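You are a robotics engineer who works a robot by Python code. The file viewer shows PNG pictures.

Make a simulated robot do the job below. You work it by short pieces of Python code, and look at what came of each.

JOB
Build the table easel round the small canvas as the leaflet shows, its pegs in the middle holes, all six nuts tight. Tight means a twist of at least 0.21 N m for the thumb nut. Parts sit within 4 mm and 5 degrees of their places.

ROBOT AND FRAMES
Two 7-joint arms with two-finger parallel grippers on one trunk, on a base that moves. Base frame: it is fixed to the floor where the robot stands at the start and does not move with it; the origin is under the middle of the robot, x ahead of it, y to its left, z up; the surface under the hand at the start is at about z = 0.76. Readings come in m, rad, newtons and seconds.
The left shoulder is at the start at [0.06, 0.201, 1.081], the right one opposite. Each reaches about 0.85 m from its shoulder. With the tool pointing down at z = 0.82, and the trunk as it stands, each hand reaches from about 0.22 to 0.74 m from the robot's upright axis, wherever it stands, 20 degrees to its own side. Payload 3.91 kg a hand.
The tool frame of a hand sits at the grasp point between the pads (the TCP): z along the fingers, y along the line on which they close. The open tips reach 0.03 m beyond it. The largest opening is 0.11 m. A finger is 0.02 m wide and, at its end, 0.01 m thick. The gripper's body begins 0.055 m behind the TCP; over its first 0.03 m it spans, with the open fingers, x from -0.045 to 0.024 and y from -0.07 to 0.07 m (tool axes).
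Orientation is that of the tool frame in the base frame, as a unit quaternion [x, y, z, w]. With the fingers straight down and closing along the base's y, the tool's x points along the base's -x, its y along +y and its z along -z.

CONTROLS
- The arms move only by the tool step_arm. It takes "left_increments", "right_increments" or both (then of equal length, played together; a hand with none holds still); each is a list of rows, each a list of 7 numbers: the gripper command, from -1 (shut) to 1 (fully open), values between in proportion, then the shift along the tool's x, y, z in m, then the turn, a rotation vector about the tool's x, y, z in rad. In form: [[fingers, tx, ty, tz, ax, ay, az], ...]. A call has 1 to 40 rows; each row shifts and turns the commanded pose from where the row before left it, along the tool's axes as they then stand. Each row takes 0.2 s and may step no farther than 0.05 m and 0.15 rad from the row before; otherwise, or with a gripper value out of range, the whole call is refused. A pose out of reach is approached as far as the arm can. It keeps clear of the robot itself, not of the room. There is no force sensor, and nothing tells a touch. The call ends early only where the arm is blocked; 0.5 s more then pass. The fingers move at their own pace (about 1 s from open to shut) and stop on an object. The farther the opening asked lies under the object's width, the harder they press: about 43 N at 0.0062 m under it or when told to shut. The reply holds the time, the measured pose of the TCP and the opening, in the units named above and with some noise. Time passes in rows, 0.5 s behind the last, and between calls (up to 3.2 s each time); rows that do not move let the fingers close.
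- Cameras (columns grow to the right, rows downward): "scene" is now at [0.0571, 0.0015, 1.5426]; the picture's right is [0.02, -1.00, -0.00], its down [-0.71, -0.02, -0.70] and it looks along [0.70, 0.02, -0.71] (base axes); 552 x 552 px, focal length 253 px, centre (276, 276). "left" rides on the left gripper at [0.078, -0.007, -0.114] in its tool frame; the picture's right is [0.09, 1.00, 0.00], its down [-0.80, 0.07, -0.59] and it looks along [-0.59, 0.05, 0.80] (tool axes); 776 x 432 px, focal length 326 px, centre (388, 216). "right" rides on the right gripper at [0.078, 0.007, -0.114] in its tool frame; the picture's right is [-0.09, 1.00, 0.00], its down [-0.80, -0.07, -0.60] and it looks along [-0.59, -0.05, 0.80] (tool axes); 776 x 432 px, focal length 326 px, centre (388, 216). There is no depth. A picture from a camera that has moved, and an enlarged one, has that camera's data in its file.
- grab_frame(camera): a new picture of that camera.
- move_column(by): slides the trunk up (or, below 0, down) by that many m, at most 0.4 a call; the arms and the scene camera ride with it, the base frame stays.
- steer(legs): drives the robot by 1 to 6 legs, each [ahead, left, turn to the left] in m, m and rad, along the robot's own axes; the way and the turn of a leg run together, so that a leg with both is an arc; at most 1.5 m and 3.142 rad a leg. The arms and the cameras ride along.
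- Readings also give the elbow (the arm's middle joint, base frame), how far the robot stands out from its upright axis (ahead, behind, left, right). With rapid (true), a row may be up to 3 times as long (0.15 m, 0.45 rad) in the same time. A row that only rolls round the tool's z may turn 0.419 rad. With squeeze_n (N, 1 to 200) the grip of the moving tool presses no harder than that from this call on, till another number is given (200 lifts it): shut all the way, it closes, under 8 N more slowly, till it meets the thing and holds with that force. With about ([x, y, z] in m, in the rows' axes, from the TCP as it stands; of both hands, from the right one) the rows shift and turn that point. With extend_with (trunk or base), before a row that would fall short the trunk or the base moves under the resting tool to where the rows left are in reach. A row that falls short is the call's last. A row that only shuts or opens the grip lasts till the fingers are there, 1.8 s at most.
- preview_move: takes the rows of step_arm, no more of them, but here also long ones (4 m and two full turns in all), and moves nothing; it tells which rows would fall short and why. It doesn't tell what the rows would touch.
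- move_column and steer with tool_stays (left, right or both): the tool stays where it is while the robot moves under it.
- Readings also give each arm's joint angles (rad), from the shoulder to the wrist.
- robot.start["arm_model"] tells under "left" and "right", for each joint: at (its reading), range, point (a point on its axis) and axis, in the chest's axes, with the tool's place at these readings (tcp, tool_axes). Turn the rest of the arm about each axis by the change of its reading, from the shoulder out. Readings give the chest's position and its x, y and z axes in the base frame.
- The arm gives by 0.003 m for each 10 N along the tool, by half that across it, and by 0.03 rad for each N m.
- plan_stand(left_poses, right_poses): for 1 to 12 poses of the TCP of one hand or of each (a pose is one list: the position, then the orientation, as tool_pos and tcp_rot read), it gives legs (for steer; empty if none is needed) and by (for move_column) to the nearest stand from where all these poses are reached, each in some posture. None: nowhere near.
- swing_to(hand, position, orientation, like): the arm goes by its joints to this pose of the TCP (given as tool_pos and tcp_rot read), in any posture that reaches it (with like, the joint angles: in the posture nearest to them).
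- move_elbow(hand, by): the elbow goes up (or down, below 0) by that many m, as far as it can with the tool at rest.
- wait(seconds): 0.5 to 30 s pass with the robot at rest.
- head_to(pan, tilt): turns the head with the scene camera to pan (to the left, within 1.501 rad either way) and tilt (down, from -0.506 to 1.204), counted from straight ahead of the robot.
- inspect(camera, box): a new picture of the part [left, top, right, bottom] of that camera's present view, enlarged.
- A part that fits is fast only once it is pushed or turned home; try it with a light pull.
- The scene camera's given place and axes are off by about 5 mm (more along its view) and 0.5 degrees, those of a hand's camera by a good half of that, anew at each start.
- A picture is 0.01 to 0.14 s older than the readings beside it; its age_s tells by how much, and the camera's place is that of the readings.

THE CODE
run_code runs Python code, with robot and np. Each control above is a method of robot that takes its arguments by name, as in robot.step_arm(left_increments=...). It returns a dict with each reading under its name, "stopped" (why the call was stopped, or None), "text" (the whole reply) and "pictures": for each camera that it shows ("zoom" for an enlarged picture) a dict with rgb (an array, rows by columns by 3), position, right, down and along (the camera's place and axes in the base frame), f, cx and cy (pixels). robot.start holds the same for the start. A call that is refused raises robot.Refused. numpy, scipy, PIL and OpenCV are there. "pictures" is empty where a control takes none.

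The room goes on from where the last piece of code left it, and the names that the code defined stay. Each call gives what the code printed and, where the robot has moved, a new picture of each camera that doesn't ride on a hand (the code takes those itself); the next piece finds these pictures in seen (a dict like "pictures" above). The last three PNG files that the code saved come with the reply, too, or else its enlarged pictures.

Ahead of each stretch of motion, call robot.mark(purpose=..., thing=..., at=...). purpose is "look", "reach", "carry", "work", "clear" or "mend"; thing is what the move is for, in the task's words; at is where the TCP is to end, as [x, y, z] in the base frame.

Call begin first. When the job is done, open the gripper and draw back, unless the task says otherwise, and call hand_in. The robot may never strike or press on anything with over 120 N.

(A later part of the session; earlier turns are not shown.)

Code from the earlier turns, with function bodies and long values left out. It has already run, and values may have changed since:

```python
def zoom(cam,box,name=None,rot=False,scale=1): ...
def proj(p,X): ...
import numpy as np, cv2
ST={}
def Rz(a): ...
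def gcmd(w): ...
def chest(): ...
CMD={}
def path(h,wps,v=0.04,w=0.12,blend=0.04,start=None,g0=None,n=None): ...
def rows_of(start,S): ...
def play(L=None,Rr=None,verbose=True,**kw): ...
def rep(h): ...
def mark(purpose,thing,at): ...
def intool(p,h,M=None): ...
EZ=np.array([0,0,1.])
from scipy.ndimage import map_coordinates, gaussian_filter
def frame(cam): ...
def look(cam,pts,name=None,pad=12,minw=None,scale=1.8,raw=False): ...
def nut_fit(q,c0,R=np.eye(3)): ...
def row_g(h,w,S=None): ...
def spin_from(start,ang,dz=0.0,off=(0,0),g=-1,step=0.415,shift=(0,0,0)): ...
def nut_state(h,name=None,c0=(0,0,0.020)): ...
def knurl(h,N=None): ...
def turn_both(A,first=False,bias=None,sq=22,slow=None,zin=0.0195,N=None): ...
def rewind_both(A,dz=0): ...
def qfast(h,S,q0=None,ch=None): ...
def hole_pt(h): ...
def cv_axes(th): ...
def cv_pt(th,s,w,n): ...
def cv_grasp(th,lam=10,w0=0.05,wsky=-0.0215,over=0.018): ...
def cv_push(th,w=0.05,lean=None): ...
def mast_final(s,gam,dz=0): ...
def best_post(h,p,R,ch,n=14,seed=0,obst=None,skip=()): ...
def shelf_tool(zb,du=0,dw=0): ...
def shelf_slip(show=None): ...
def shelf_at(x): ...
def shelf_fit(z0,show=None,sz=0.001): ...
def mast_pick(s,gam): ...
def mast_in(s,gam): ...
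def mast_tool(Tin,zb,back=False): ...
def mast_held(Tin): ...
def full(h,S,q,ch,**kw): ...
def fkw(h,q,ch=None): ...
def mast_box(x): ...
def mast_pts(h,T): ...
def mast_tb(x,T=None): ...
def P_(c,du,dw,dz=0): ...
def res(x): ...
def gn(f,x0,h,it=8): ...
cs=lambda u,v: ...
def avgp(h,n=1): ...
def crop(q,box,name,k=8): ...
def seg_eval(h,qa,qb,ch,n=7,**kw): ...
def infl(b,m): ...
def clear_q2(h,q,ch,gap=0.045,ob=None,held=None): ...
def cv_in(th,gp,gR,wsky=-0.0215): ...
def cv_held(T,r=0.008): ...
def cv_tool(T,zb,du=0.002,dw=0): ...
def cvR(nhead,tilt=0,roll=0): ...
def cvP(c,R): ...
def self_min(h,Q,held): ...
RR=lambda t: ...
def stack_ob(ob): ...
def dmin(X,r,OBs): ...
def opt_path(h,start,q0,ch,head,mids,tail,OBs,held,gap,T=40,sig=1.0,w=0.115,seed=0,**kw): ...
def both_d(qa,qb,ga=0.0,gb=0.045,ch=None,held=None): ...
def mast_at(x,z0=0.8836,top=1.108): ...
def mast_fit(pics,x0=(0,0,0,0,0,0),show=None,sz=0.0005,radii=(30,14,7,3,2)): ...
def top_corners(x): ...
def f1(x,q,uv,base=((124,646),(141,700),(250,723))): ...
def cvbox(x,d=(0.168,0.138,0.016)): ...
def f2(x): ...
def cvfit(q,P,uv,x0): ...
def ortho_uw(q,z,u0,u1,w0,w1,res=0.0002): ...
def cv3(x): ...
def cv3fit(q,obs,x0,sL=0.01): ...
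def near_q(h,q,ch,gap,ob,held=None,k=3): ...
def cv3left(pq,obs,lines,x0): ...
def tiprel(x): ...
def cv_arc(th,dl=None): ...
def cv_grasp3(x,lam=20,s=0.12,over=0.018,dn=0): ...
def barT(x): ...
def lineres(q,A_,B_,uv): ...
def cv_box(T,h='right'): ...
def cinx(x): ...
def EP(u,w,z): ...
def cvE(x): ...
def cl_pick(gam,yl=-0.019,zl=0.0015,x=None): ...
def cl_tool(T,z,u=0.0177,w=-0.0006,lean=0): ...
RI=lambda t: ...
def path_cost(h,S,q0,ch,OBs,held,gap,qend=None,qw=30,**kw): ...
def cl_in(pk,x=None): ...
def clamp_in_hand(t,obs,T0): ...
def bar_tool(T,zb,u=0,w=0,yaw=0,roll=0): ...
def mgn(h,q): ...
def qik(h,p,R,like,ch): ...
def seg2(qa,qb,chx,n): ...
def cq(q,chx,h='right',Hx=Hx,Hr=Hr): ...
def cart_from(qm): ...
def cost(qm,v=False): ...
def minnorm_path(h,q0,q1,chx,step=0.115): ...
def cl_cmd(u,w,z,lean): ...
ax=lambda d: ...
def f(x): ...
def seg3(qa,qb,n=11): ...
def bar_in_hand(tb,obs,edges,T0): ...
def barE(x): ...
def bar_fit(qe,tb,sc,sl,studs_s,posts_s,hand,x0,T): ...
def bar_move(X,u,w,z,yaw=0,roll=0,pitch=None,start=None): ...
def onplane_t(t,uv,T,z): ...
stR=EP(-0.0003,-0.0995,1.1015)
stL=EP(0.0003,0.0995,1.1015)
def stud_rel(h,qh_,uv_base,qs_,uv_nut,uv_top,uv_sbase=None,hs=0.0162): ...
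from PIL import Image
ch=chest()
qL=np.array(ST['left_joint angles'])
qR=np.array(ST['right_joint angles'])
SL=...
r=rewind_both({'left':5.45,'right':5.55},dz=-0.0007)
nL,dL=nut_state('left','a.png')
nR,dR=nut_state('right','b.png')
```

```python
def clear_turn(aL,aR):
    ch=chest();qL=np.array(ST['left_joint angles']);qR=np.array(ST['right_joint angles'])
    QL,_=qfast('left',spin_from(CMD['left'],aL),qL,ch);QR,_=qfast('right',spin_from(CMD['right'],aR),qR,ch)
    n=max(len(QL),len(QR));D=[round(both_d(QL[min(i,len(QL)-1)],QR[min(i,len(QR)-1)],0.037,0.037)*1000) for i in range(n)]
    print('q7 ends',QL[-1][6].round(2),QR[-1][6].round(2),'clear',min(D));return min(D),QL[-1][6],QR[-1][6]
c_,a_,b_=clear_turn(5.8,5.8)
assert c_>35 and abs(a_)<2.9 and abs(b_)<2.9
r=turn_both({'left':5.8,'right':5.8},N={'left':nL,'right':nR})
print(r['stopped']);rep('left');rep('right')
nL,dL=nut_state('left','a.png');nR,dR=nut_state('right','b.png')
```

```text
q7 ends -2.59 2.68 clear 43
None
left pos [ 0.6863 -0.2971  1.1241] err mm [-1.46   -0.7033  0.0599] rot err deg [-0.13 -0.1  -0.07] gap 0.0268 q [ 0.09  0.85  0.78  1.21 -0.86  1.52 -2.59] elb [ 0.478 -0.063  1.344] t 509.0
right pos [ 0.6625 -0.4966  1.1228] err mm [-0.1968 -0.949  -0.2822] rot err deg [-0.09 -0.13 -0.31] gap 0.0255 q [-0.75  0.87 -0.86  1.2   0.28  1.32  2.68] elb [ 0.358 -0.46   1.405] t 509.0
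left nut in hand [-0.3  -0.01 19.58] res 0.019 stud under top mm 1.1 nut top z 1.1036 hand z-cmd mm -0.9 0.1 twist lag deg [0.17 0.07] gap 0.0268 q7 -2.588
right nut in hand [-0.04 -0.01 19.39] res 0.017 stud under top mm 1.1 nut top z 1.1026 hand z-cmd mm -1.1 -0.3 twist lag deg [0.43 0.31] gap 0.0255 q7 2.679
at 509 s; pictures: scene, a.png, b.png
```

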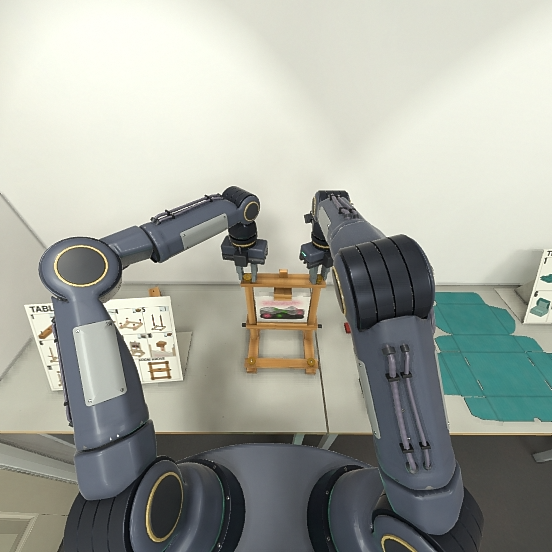

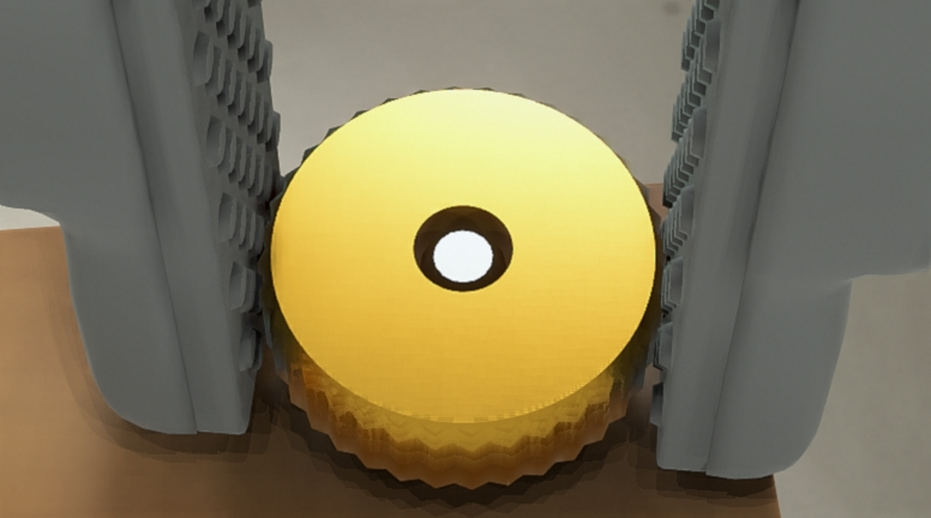

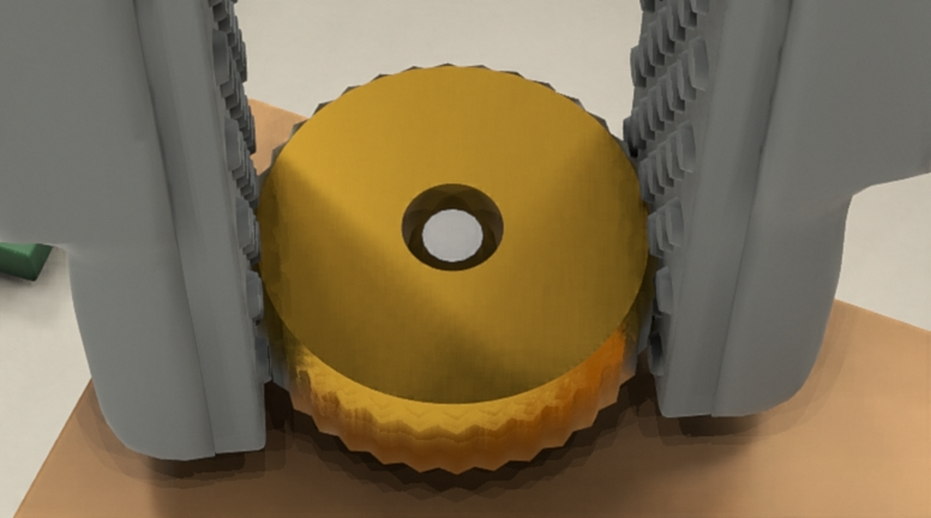

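```python
r=rewind_both({'left':5.85,'right':5.9})
print(r['stopped'])
nL,dL=nut_state('left');nR,dR=nut_state('right')
c_,a_,b_=clear_turn(6.0,6.0)
assert r['stopped'] is None and c_>35 and abs(a_)<2.9 and abs(b_)<2.9
r=turn_both({'left':6.0,'right':6.0},N={'left':nL,'right':nR})
print(r['stopped']);rep('left');rep('right')
nL,dL=nut_state('left','a.png');nR,dR=nut_state('right','b.png')
```

```text
None
left nut in hand [ 0.16  0.58 19.72] res 0.017 stud under top mm 1.1 nut top z 1.1038 hand z-cmd mm -0.5 -0.0 twist lag deg [-0.02 -0.07] gap 0.0368 q7 2.845
right nut in hand [-0.25  0.   18.97] res 0.017 stud under top mm 1.1 nut top z 1.1024 hand z-cmd mm -1.7 -0.4 twist lag deg [0.17 0.12] gap 0.0373 q7 -2.688
q7 ends -2.73 2.77 clear 42
None
left pos [ 0.6865 -0.2966  1.1214] err mm [-0.9903  0.3352 -1.465 ] rot err deg [-0.05 -0.22 -0.34] gap 0.0263 q [ 0.1   0.86  0.82  1.22 -0.88  1.53 -2.73] elb [ 0.478 -0.06   1.34 ] t 517.8
right pos [ 0.6611 -0.4953  1.1221] err mm [-1.35    0.3446 -0.5541] rot err deg [-0.09 -0.24 -0.27] gap 0.027 q [-0.76  0.88 -0.89  1.21  0.3   1.31  2.76] elb [ 0.356 -0.455  1.404] t 517.8
left nut in hand [ 0.39 -0.02 19.11] res 0.019 stud under top mm 0.15 nut top z 1.1041 hand z-cmd mm 0.3 -1.5 twist lag deg [0.26 0.34] gap 0.0263 q7 -2.726
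right nut in hand [ 0.68 -0.   19.24] res 0.018 stud under top mm 0.1 nut top z 1.1012 hand z-cmd mm -2.2 -0.6 twist lag deg [0.28 0.27] gap 0.027 q7 2.765
at 518 s; pictures: scene, a.png, b.png
```

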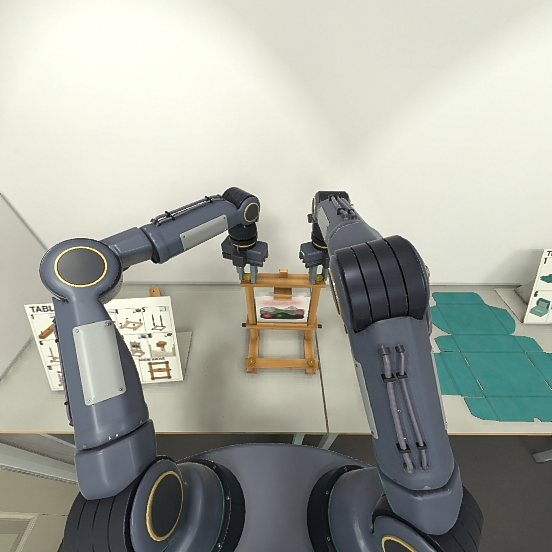

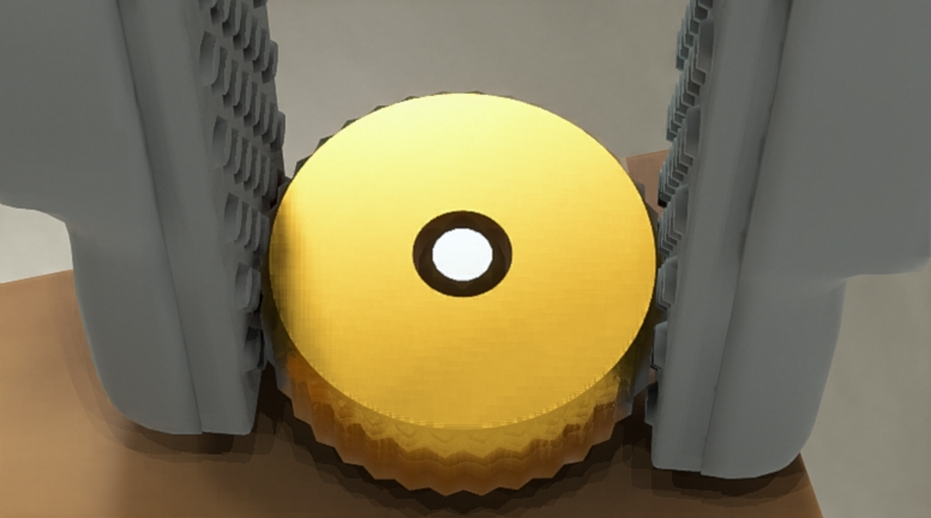

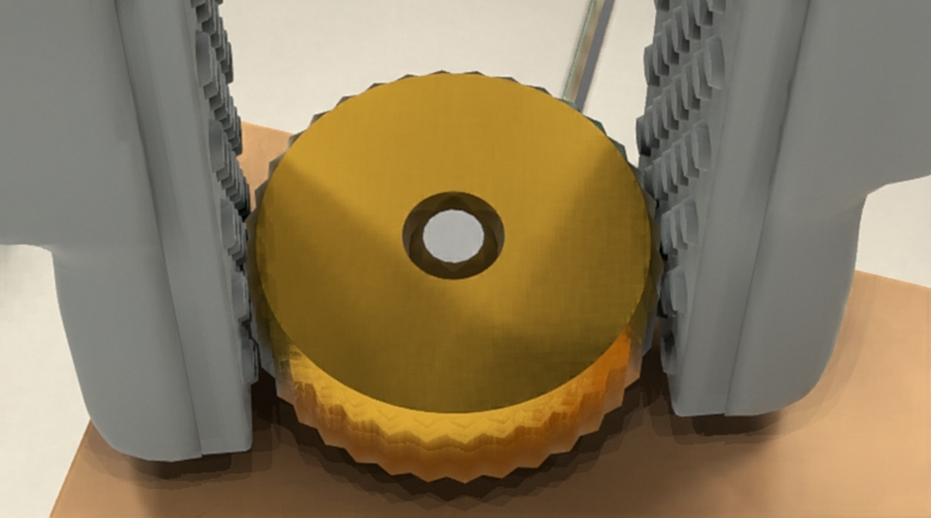

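```python
r=rewind_both({'left':6.0,'right':6.0})
print(r['stopped'])
nL,dL=nut_state('left');nR,dR=nut_state('right')
c_,a_,b_=clear_turn(6.0,6.0)
assert r['stopped'] is None and c_>35 and abs(a_)<2.9 and abs(b_)<2.9
r=turn_both({'left':6.0,'right':6.0},N={'left':nL,'right':nR},bias={'left':-EZ*0.0006,'right':-EZ*0.0006})
print(r['stopped']);rep('left');rep('right')
nL,dL=nut_state('left','a.png');nR,dR=nut_state('right','b.png')
q_=look('scene',np.array([stL+[0,0.02,0.02],stR-[0,0.02,0.04]]),'c.png',pad=2)
```

```text
None
left nut in hand [ 0.51 -0.12 18.37] res 0.019 stud under top mm 0.15 nut top z 1.1044 hand z-cmd mm -0.1 -0.8 twist lag deg [-0.12 -0.07] gap 0.0371 q7 2.845
right nut in hand [ 0.29  0.03 19.03] res 0.018 stud under top mm 0.15 nut top z 1.1026 hand z-cmd mm -1.0 -0.7 twist lag deg [0.21 0.23] gap 0.0373 q7 -2.691
q7 ends -2.73 2.76 clear 41
None
left pos [ 0.686  -0.2976  1.1202] err mm [-1.9563 -0.416  -2.2428] rot err deg [0.   0.   0.13] gap 0.027 q [ 0.1   0.87  0.81  1.21 -0.88  1.53 -2.72] elb [ 0.481 -0.061  1.34 ] t 526.7
right pos [ 0.6617 -0.4957  1.1227] err mm [-1.0377 -0.0205  1.1298] rot err deg [-0.09 -0.24 -0.14] gap 0.0254 q [-0.76  0.89 -0.89  1.21  0.31  1.32  2.76] elb [ 0.36  -0.455  1.403] t 526.7
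left nut in hand [-0.38 -0.01 19.27] res 0.018 stud under top mm -0.9 nut top z 1.1025 hand z-cmd mm -0.7 -2.2 twist lag deg [-0.08 -0.13] gap 0.027 q7 -2.723
right nut in hand [-0.6   0.   19.26] res 0.012 stud under top mm -0.9 nut top z 1.1014 hand z-cmd mm -0.9 1.1 twist lag deg [0.35 0.14] gap 0.0254 q7 2.759
at 527 s; pictures: scene, a.png, b.png, c.png
```

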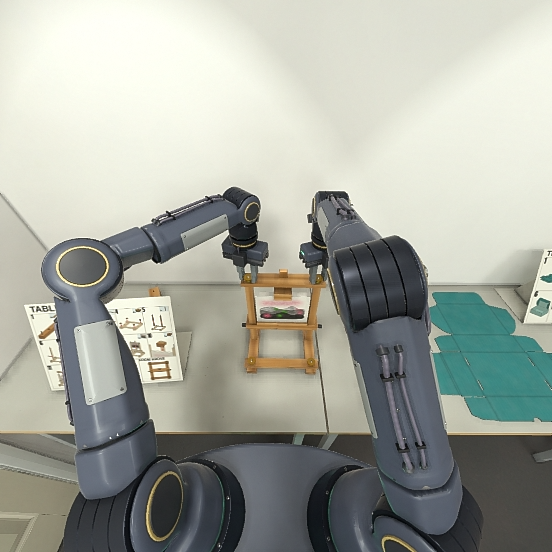

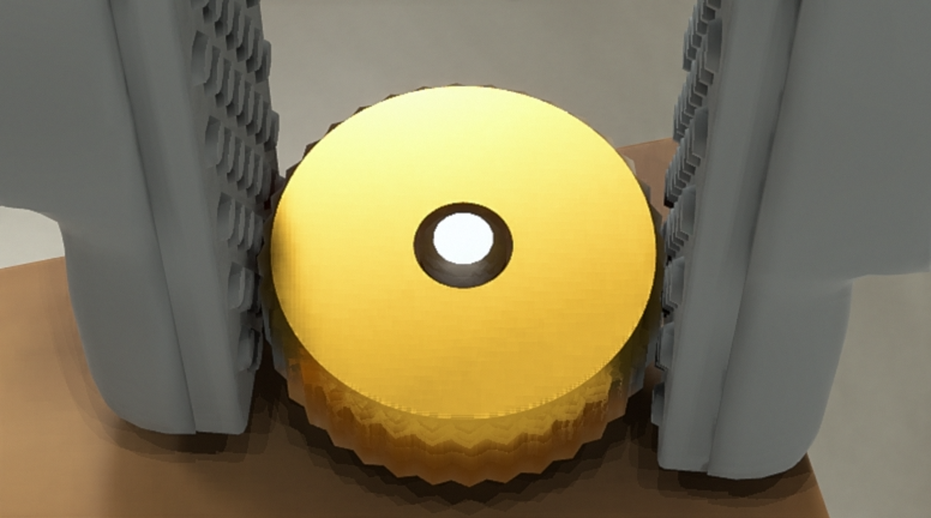

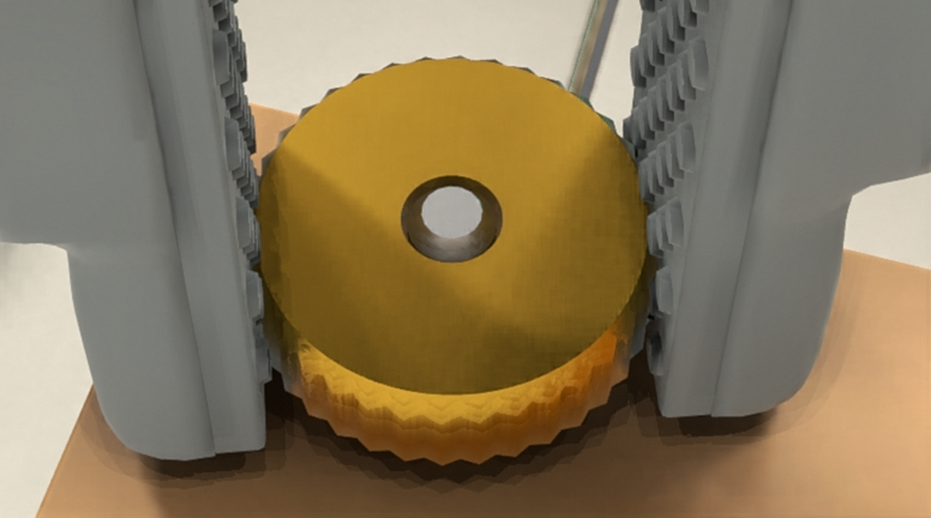

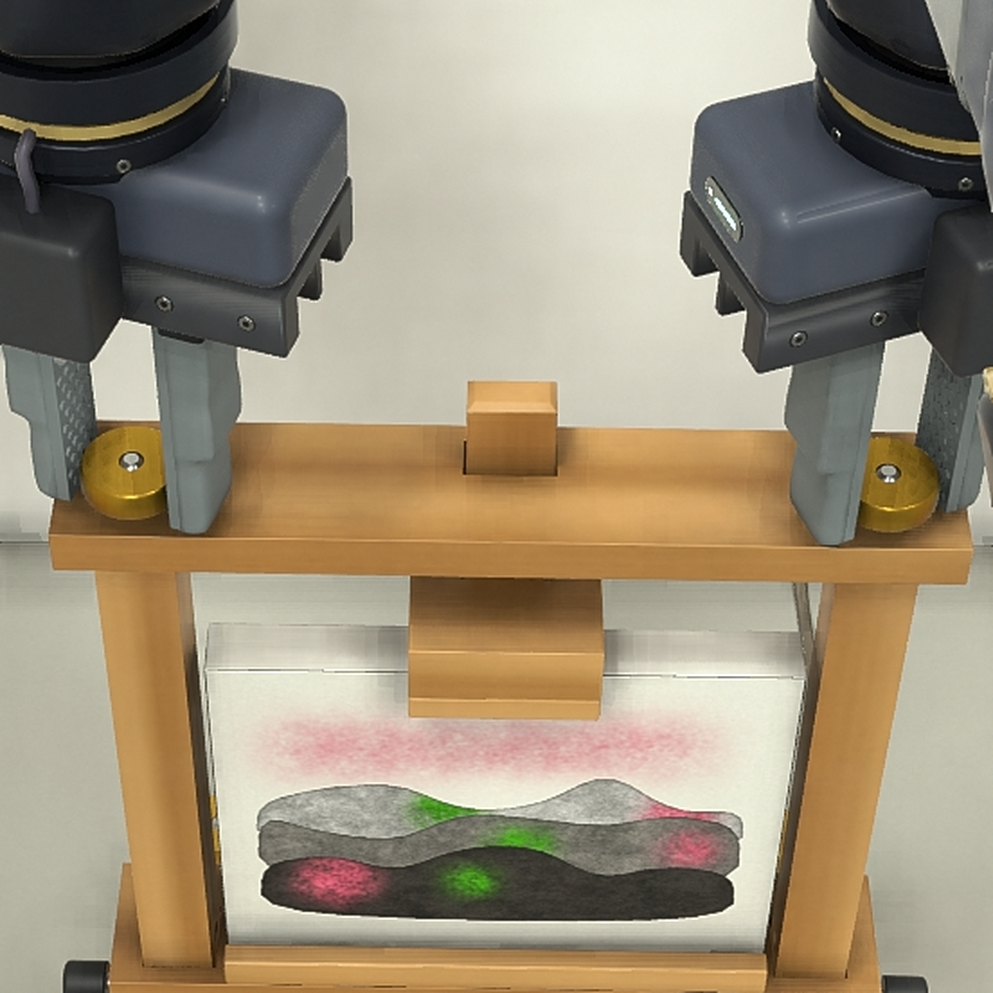

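```python
r=rewind_both({'left':6.0,'right':6.0})
print(r['stopped'])
nL,dL=nut_state('left');nR,dR=nut_state('right')
k0={h:knurl(h,36) for h in('left','right')};print(k0)
c_,a_,b_=clear_turn(4.0,4.0)
assert r['stopped'] is None and c_>35
r=turn_both({'left':4.0,'right':4.0},N={'left':nL,'right':nR},bias={'left':-EZ*0.0006,'right':-EZ*0.0006},sq=30,slow=1.2)
print(r['stopped']);rep('left');rep('right')
nL,dL=nut_state('left','a.png');nR,dR=nut_state('right','b.png')
k1={h:knurl(h,36) for h in('left','right')};print(k1)
```

```text
None
left nut in hand [-0.39 -0.04 18.11] res 0.019 stud under top mm -0.9 nut top z 1.1022 hand z-cmd mm -2.2 -3.0 twist lag deg [-0.02  0.04] gap 0.0371 q7 2.85
right nut in hand [ 0.04 -0.61 18.03] res 0.018 stud under top mm -0.9 nut top z 1.1014 hand z-cmd mm -2.1 -0.7 twist lag deg [0.2  0.23] gap 0.0372 q7 -2.681
{'left': (np.float64(1840.430422033754), 36, np.float64(0.0081), np.float64(-2.739272167962369)), 'right': (np.float64(2226.695468157383), 36, np.float64(0.0081), np.float64(1.5398839454575095))}
q7 ends -0.84 0.99 clear 41
None
left pos [ 0.6869 -0.298   1.1216] err mm [-0.7938 -1.1033 -1.1911] rot err deg [-0.16  0.    0.4 ] gap 0.0256 q [-0.06  0.78  0.48  1.21 -0.66  1.42 -0.83] elb [ 0.459 -0.085  1.374] t 536.0
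right pos [ 0.662  -0.4961  1.1207] err mm [-0.7965 -1.0315 -1.2927] rot err deg [ 0.05  0.1  -0.21] gap 0.0256 q [-0.54  0.77 -0.44  1.2  -0.05  1.29  0.98] elb [ 0.359 -0.522  1.409] t 536.0
left nut in hand [ 0.62 -0.03 19.06] res 0.026 stud under top mm -1.4 nut top z 1.102 hand z-cmd mm -1.7 -1.2 twist lag deg [-0.42 -0.4 ] gap 0.0256 q7 -0.829
right nut in hand [ 1.12  0.04 17.74] res 0.04 stud under top mm -1.35 nut top z 1.1013 hand z-cmd mm -3.0 -1.3 twist lag deg [0.21 0.21] gap 0.0256 q7 0.981
{'left': (np.float64(1174.4812511515804), 36, np.float64(0.007899999999999999), np.float64(1.5356837174234594)), 'right': (np.float64(2418.5741639329403), 36, np.float64(0.007899999999999999), np.float64(3.4223954933719023))}
at 536 s; pictures: scene, a.png, b.png
```

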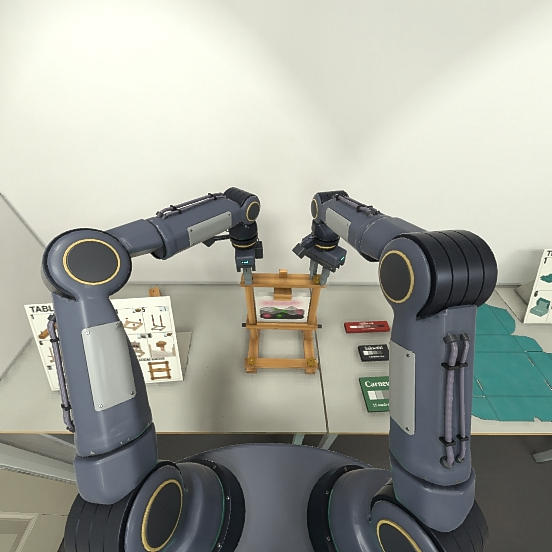

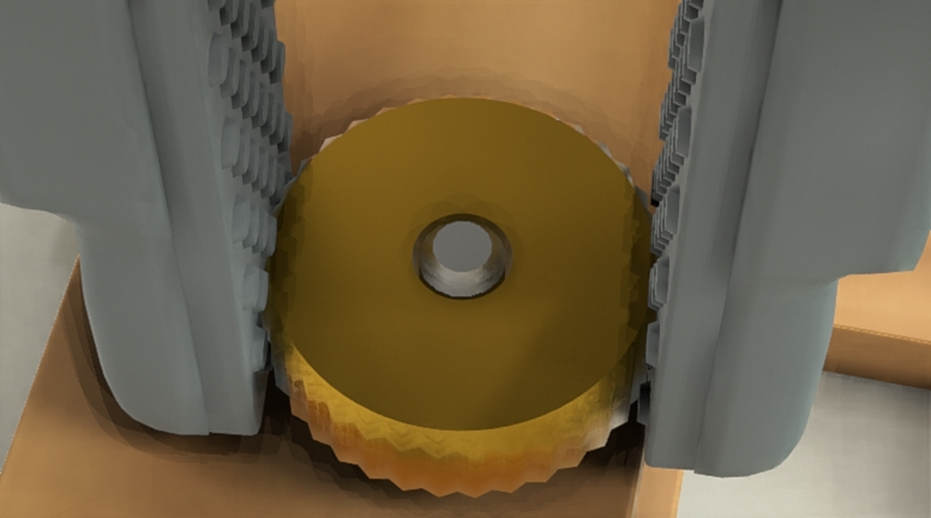

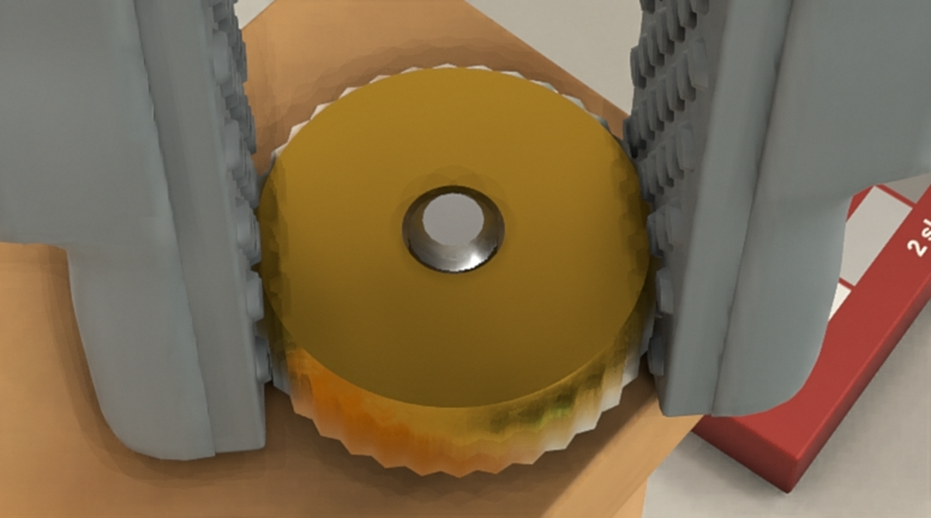

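```python
P={h:spin_from(CMD[h],0.61,step=0.16) for h in('left','right')}
r=play(P['left'],P['right'],squeeze_n=32)
nL,dL=nut_state('left','a.png');nR,dR=nut_state('right','b.png')
k2={h:knurl(h,36) for h in('left','right')};print(k2)
```

```text
left pos [ 0.6867 -0.2979  1.1216] err mm [-0.9938 -1.0033 -1.1911] rot err deg [ 0.1  -0.2   0.34] gap 0.0256 q [-0.01  0.8   0.58  1.21 -0.73  1.45 -1.4 ] elb [ 0.463 -0.081  1.366] t 537.4
right pos [ 0.6612 -0.4959  1.1209] err mm [-1.5965 -0.8315 -1.0927] rot err deg [-0.16 -0.01  0.38] gap 0.0257 q [-0.61  0.79 -0.57  1.21  0.05  1.29  1.52] elb [ 0.359 -0.501  1.413] t 537.4
left nut in hand [ 0.24 -0.01 19.72] res 0.016 stud under top mm -1.45 nut top z 1.1015 hand z-cmd mm -1.6 -1.2 twist lag deg [-0.38 -0.34] gap 0.0256 q7 -1.403
right nut in hand [ 0.61  0.02 18.29] res 0.02 stud under top mm -1.4 nut top z 1.1021 hand z-cmd mm -1.6 -1.1 twist lag deg [-0.12 -0.38] gap 0.0257 q7 1.525
{'left': (np.float64(754.0142973632993), 36, np.float64(0.0081), np.float64(0.4408734121098292)), 'right': (np.float64(2439.2226842251885), 36, np.float64(0.007899999999999999), np.float64(0.7868356000140047))}
at 537 s; pictures: scene, a.png, b.png
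```

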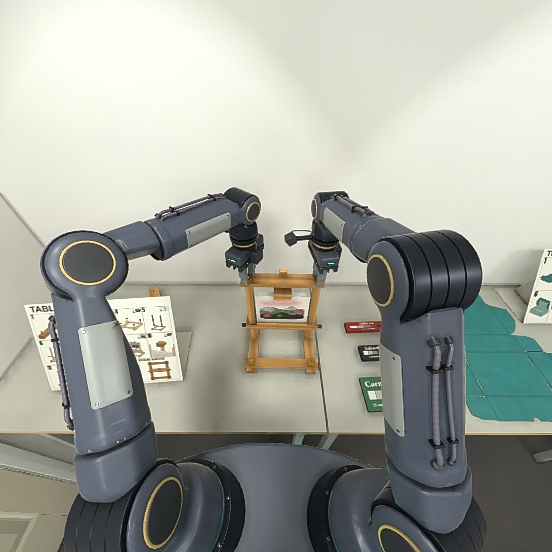

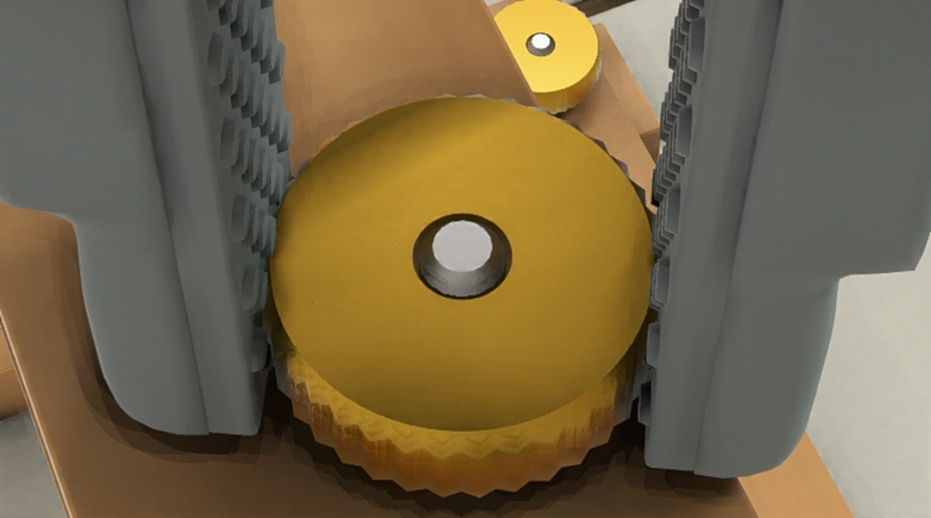

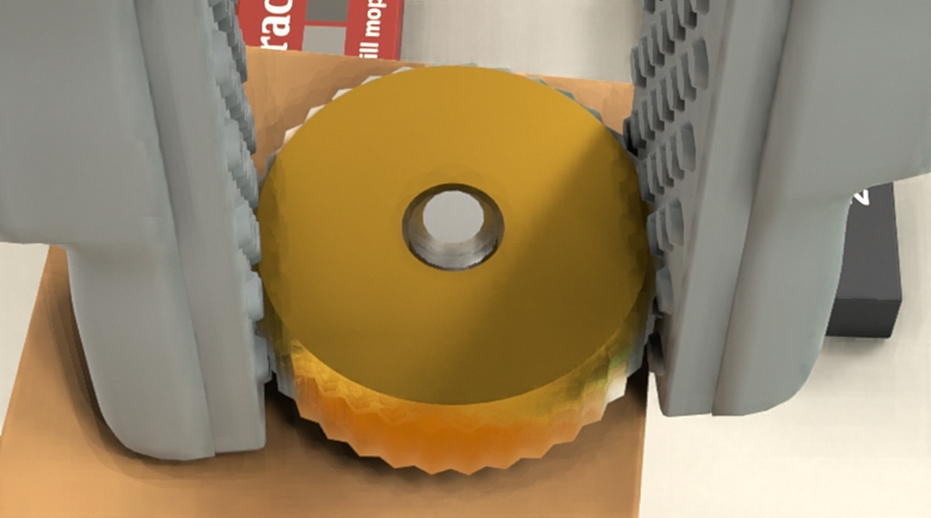

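```python
def strip(h):
    z=zoom(h,[323,146,453,218],rot=True,scale=1.2);t=intool(z,h);n=nut_fit(t,(0,0,0.0195));a=np.asarray(t['rgb']).astype(np.float32)
    an=np.radians(np.linspace(-45,45,901));dz=np.linspace(0.005,0.012,120)
    P=n+np.stack(np.broadcast_arrays(0.0137*np.cos(an)[None],0.0137*np.sin(an)[None],dz[:,None]),-1).reshape(-1,3);uv=proj(t,P)
    return np.stack([map_coordinates(a[...,c],[uv[:,1]-.5,uv[:,0]-.5],order=1,mode='nearest').reshape(120,901) for c in range(3)],-1)
s0={h:strip(h) for h in('left','right')}
P={h:spin_from(CMD[h],0.07,step=0.16) for h in('left','right')}
r=play(P['left'],P['right'])
s1={h:strip(h) for h in('left','right')}
nL,dL=nut_state('left');nR,dR=nut_state('right')
k3={h:knurl(h,36) for h in('left','right')};print(k3)
Image.fromarray(np.vstack([s0['left'],s1['left'],np.zeros((20,901,3)),s0['right'],s1['right']]).astype(np.uint8)).save('a.png')
```

```text
left pos [ 0.6865 -0.298   1.1216] err mm [-1.1938 -1.1033 -1.1911] rot err deg [ 0.2  -0.16  0.76] gap 0.0256 q [-0.    0.8   0.59  1.22 -0.73  1.45 -1.46] elb [ 0.462 -0.079  1.363] t 537.9
right pos [ 0.6611 -0.4959  1.1209] err mm [-1.6965 -0.8315 -1.0927] rot err deg [-0.08  0.08  0.41] gap 0.0257 q [-0.62  0.8  -0.58  1.21  0.06  1.29  1.58] elb [ 0.358 -0.502  1.416] t 537.9
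left nut in hand [ 0.25 -0.01 19.76] res 0.015 stud under top mm -1.45 nut top z 1.1022 hand z-cmd mm -0.8 -1.2 twist lag deg [-0.84 -0.76] gap 0.0256 q7 -1.463
right nut in hand [ 0.52  0.01 18.39] res 0.022 stud under top mm -1.4 nut top z 1.1008 hand z-cmd mm -2.7 -1.1 twist lag deg [-0.4  -0.41] gap 0.0257 q7 1.585
{'left': (np.float64(640.4013599996853), 36, np.float64(0.0081), np.float64(0.11453916134154467)), 'right': (np.float64(2656.776534864555), 36, np.float64(0.0081), np.float64(0.6586942358641089))}
at 538 s; pictures: scene, a.png
```

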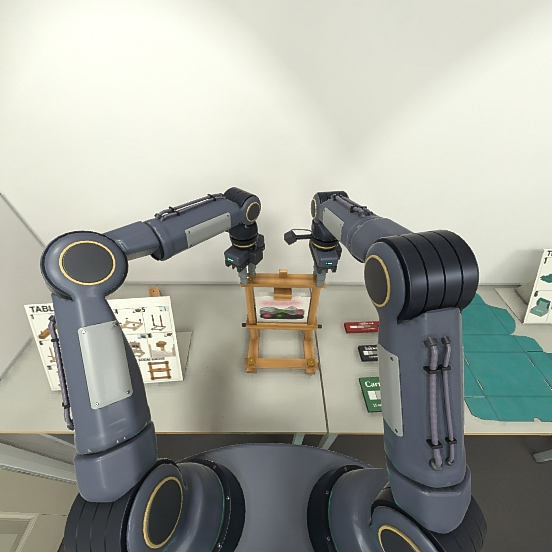

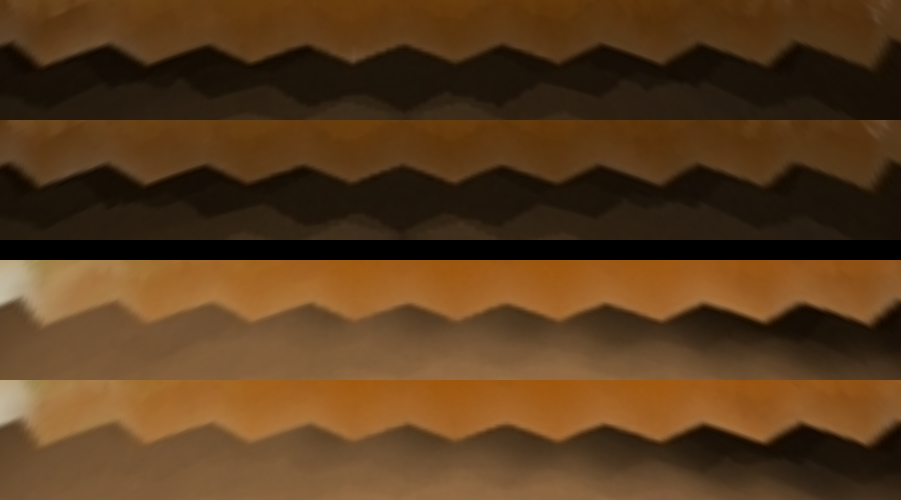

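```python
def phase(s):
    a=s.mean(2)[35:80].mean(0);an=np.radians(np.linspace(-45,45,901));pr=(a-gaussian_filter(a,60))*np.hanning(901)
    return np.degrees(-np.angle(np.sum(pr*np.exp(-36j*an))))/36
print({h:(phase(s0[h]),phase(s1[h])) for h in s0})
P={h:spin_from(CMD[h],0.14,step=0.08) for h in('left','right')}
r=play(P['left'],P['right'])
s2={h:strip(h) for h in('left','right')}
nL,dL=nut_state('left');nR,dR=nut_state('right')
print({h:(phase(s1[h]),phase(s2[h])) for h in s0})
Image.fromarray(np.vstack([s1['left'],s2['left'],np.zeros((20,901,3)),s1['right'],s2['right']]).astype(np.uint8)).save('a.png')
```

```text
{'left': (np.float64(0.3959281757612947), np.float64(0.17789779911653678)), 'right': (np.float64(0.9994689249082962), np.float64(0.8979295194129898))}
left pos [ 0.6868 -0.2981  1.1215] err mm [-0.8938 -1.2033 -1.2911] rot err deg [ 0.17 -0.43  0.52] gap 0.0257 q [ 0.01  0.8   0.61  1.21 -0.75  1.46 -1.6 ] elb [ 0.467 -0.078  1.362] t 538.7
right pos [ 0.6612 -0.4958  1.1209] err mm [-1.5965 -0.7315 -1.0927] rot err deg [-0.06  0.25  0.41] gap 0.0257 q [-0.64  0.8  -0.61  1.21  0.08  1.29  1.71] elb [ 0.359 -0.496  1.411] t 538.7
left nut in hand [ 0.65 -0.01 19.64] res 0.015 stud under top mm -1.45 nut top z 1.1027 hand z-cmd mm -0.5 -1.3 twist lag deg [-0.65 -0.52] gap 0.0257 q7 -1.597
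right nut in hand [ 0.37 -0.01 18.57] res 0.018 stud under top mm -1.35 nut top z 1.1016 hand z-cmd mm -1.8 -1.1 twist lag deg [-0.6  -0.41] gap 0.0257 q7 1.707
{'left': (np.float64(0.17789779911653678), np.float64(-2.237431281828545)), 'right': (np.float64(0.8979295194129898), np.float64(0.4165503270969375))}
at 539 s; pictures: scene, a.png
```

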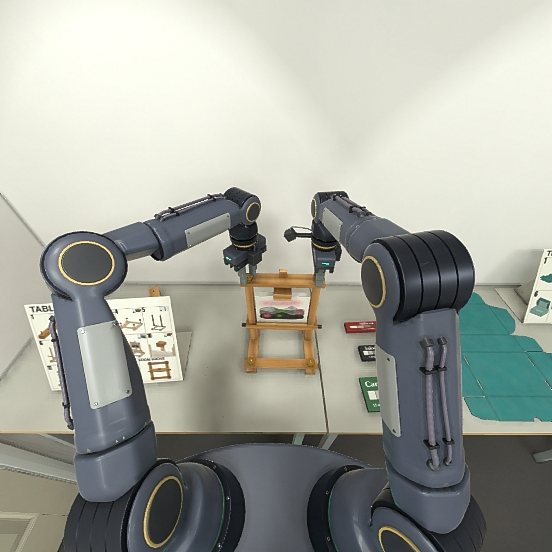

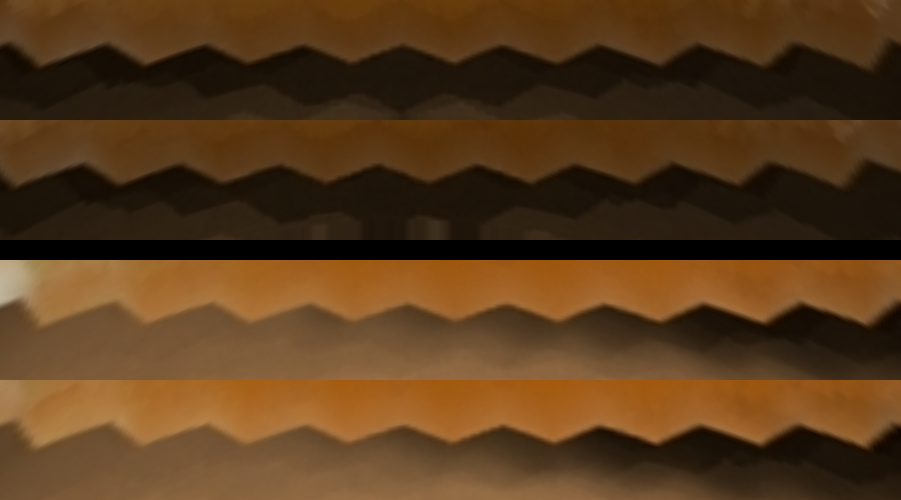

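```python
P={'left':spin_from(CMD['left'],0.12,step=0.08),'right':spin_from(CMD['right'],0.16,step=0.081)}
r=play(P['left'],P['right'])
s3={h:strip(h) for h in('left','right')}
nL,dL=nut_state('left');nR,dR=nut_state('right')
print({h:(phase(s2[h]),phase(s3[h])) for h in s0})
Image.fromarray(np.vstack([s2['left'],s3['left'],np.zeros((20,901,3)),s2['right'],s3['right']]).astype(np.uint8)).save('a.png')
```

```text
left pos [ 0.6864 -0.298   1.1214] err mm [-1.2938 -1.1033 -1.3911] rot err deg [-0.   -0.36  0.11] gap 0.0266 q [ 0.02  0.81  0.63  1.22 -0.76  1.46 -1.72] elb [ 0.467 -0.076  1.36 ] t 539.9
right pos [ 0.6612 -0.4949  1.1206] err mm [-1.5965  0.1685 -1.3927] rot err deg [0.12 0.23 0.29] gap 0.0261 q [-0.65  0.81 -0.65  1.21  0.11  1.3   1.86] elb [ 0.359 -0.489  1.412] t 539.9
left nut in hand [ 0.39  0.02 19.66] res 0.014 stud under top mm -1.5 nut top z 1.1023 hand z-cmd mm -0.8 -1.4 twist lag deg [-0.19 -0.11] gap 0.0266 q7 -1.717
right nut in hand [-0.86 -0.01 18.69] res 0.021 stud under top mm -1.4 nut top z 1.1001 hand z-cmd mm -3.2 -1.4 twist lag deg [-0.14 -0.29] gap 0.0261 q7 1.855
{'left': (np.float64(-2.237431281828545), np.float64(1.4107951782971893)), 'right': (np.float64(0.4165503270969375), np.float64(3.8980844000653616))}
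at 540 s; pictures: scene, a.png
```

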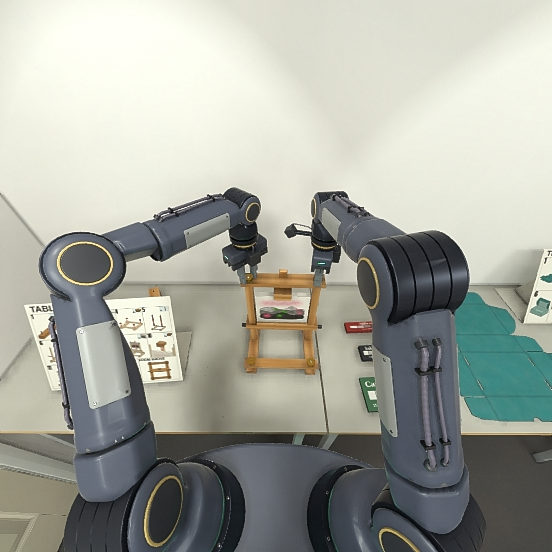

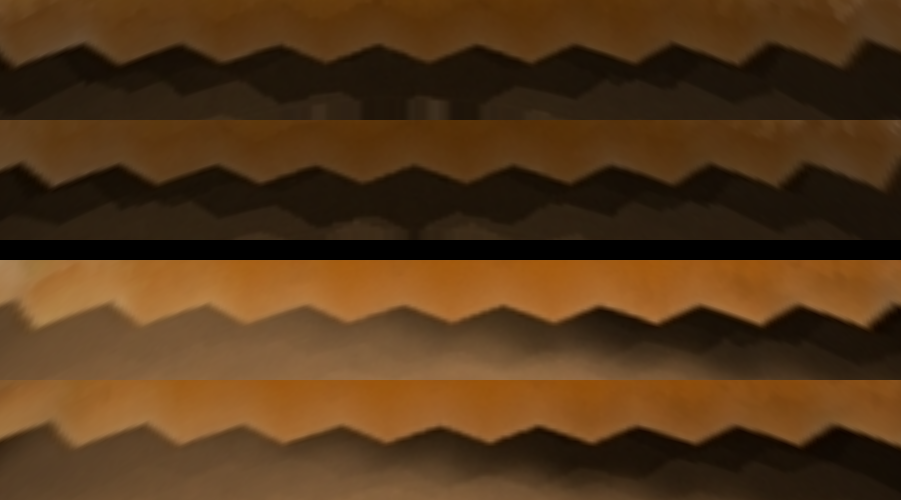

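```python
ch=chest();qL=np.array(ST['left_joint angles']);qR=np.array(ST['right_joint angles'])
P={};g=gcmd(0.05)
for h,sg in(('left',1),('right',-1)):
    p,R=CMD[h]
    S=row_g(h,0.04)
    S+=path(h,[(p+EZ*0.045,R,gcmd(0.04),0.025),(EP(-0.13,sg*0.19,1.20),R,gcmd(0.07),0.04)],start=S[-1][:2],g0=S[-1][2])
    P[h]=S;print(h,len(S))
    q2=full(h,S,qL if h=='left' else qR,ch,gap=0.04)
    Q,_=qfast(h,S,qL if h=='left' else qR,ch)
    if h=='left':QL=Q
    else:QR=Q
print([round(both_d(QL[min(i,len(QL)-1)],QR[min(i,len(QR)-1)],0.04,0.04)*1000) for i in range(max(len(QL),len(QR)))])
q_=look('scene',np.array([EP(-0.12,0.14,0.76),EP(0,-0.14,1.13),EP(-0.12,-0.14,0.76)]),'c.png',pad=2,scale=2)
```

```text
left 9
left n 9 ik err 0.0 q end [ 0.3   0.29  0.73  1.63 -0.51  1.47 -1.86] min margin [1.96 1.24 1.84 1.02 2.1  0.45 1.14] elb [ 0.323 -0.001  1.438] | near: {'hand-postL': (22, 0), 'hand-studML': (15, 0), 'hand-bar': (7, 0)}
      alt end [ 0.31  0.29  0.75  1.63 -0.52  1.47 -1.86] max dq [0.08 0.12 0.03 0.13 0.06 0.04 0.04]
right 9
right n 9 ik err 0.0 q end [-0.88  0.3  -0.78  1.62 -0.14  1.35  1.88] min margin [1.38 1.24 1.79 1.04 2.72 0.61 1.12] elb [ 0.216 -0.572  1.473] | near: {'hand-postR': (21, 0), 'hand-studMR': (16, 0), 'hand-bar': (7, 0)}
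      alt end [-0.89  0.3  -0.8   1.62 -0.14  1.35  1.88] max dq [0.06 0.12 0.04 0.13 0.06 0.05 0.01]
[39, 41, 41, 42, 57, 90, 133, 177, 208, 220]
at 540 s; pictures: c.png
```

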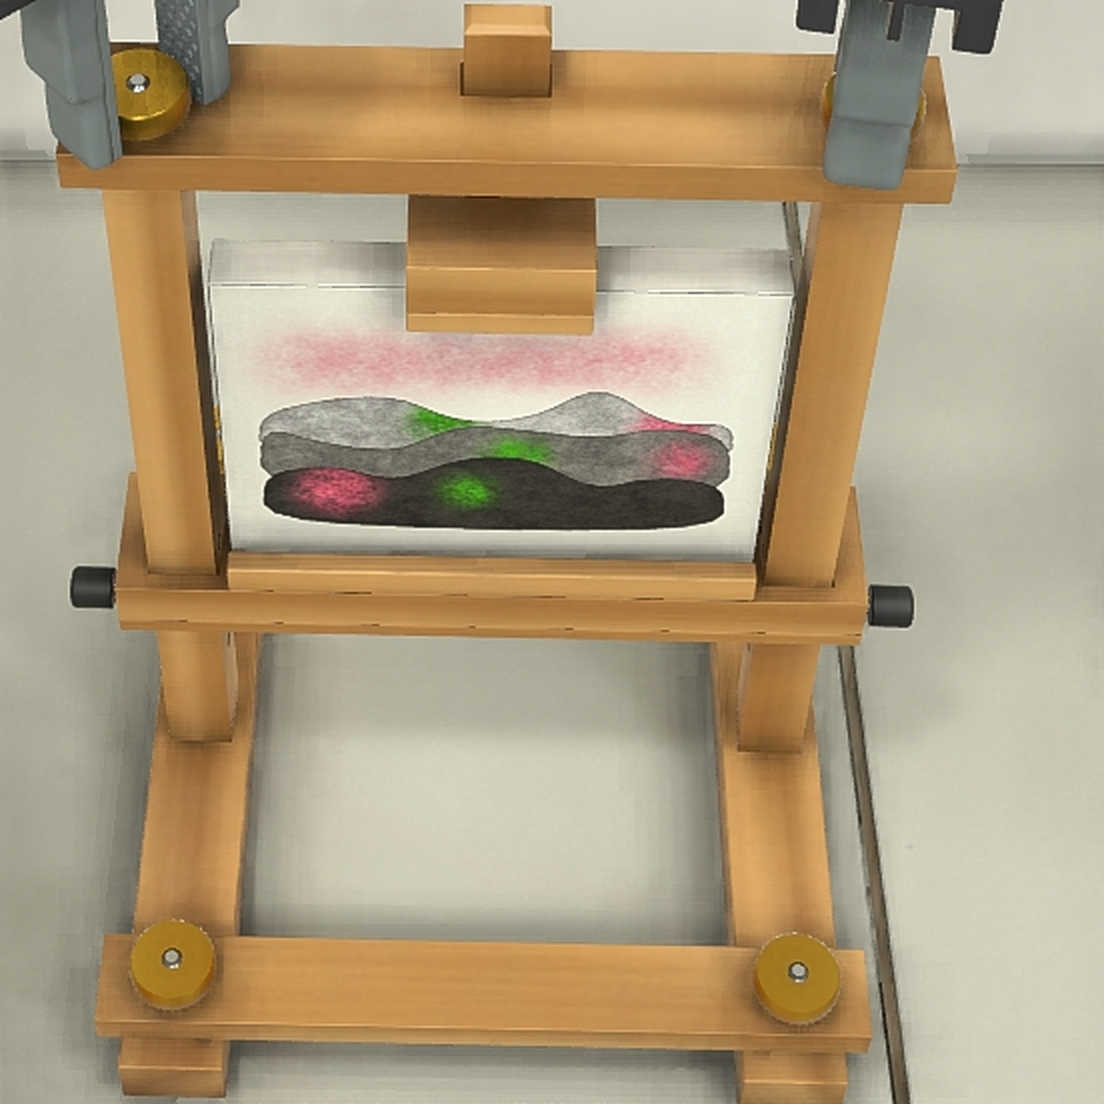

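```python
P={};QQ={}
for h,sg,dy in(('left',1,80),('right',-1,115)):
    p,R=CMD[h]
    S=row_g(h,0.04)
    S+=path(h,[(p+EZ*0.04,Rz(dy*0.15)@R,gcmd(0.04),0.025),(EP(-0.12,sg*0.21,1.19),Rz(dy)@R,gcmd(0.07),0.04)],start=S[-1][:2],g0=S[-1][2],w=0.145)
    P[h]=S;print(h,len(S))
    q2=full(h,S,qL if h=='left' else qR,ch,gap=0.04)
    QQ[h],_=qfast(h,S,qL if h=='left' else qR,ch)
QL,QR=QQ['left'],QQ['right']
D=[round(both_d(QL[min(i,len(QL)-1)],QR[min(i,len(QR)-1)],0.04,0.04)*1000) for i in range(max(len(QL),len(QR)))];print(D)
assert min(D)>33
mark('clear','finished easel',P['right'][-1][0])
r=play(P['left'],P['right'])
q_=look('scene',np.array([EP(-0.12,0.14,0.76),EP(0,-0.14,1.13),EP(-0.12,-0.14,0.76)]),'c.png',pad=2,scale=2)
for h,nm in(('left','a.png'),('right','b.png')):
    s=frame(h);Image.fromarray(np.asarray(s['rgb']).astype(np.uint8)).resize((1552,864),Image.BICUBIC).save(nm)
```

```text
left 13
left n 13 ik err 0.0 q end [ 0.14  0.26  0.44  1.62 -0.45  1.41 -0.59] min margin [2.12 1.24 1.93 1.03 2.1  0.47 1.27] elb [ 0.317 -0.015  1.445] | near: {'hand-postL': (22, 0), 'hand-studML': (15, 0), 'hand-bar': (7, 0)}
      alt end [ 0.14  0.26  0.45  1.62 -0.45  1.41 -0.58] max dq [0.02 0.06 0.02 0.07 0.03 0.03 0.13]
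right 17
right n 17 ik err 0.0 q end [-0.47  0.26 -0.35  1.6  -0.27  1.35 -0.07] min margin [1.6  1.24 1.92 1.05 2.6  0.61 1.14] elb [ 0.224 -0.609  1.464] | near: {'hand-postR': (21, 0), 'hand-studMR': (16, 1), 'hand-bar': (7, 0)}
      alt end [-0.47  0.26 -0.34  1.6  -0.27  1.35 -0.07] max dq [0.02 0.05 0.03 0.05 0.03 0.04 0.15]
[39, 41, 40, 42, 56, 75, 100, 128, 156, 187, 219, 250, 267, 267, 267, 267, 267, 267]
left pos [ 0.5797 -0.173   1.1878] err mm [-1.1544  0.2218 -2.2   ] rot err deg [-0.12 -0.19 -0.41] gap 0.0694 q [ 0.14  0.26  0.45  1.63 -0.45  1.4  -0.59] elb [ 0.311 -0.015  1.444] t 544.1
right pos [ 0.5258 -0.5899  1.1877] err mm [-2.0508 -0.0361 -2.3   ] rot err deg [ 0.34  0.02 -0.27] gap 0.07 q [-0.46  0.25 -0.32  1.61 -0.27  1.35 -0.06] elb [ 0.218 -0.611  1.461] t 544.1
at 544 s; pictures: scene, c.png, a.png, b.png
```

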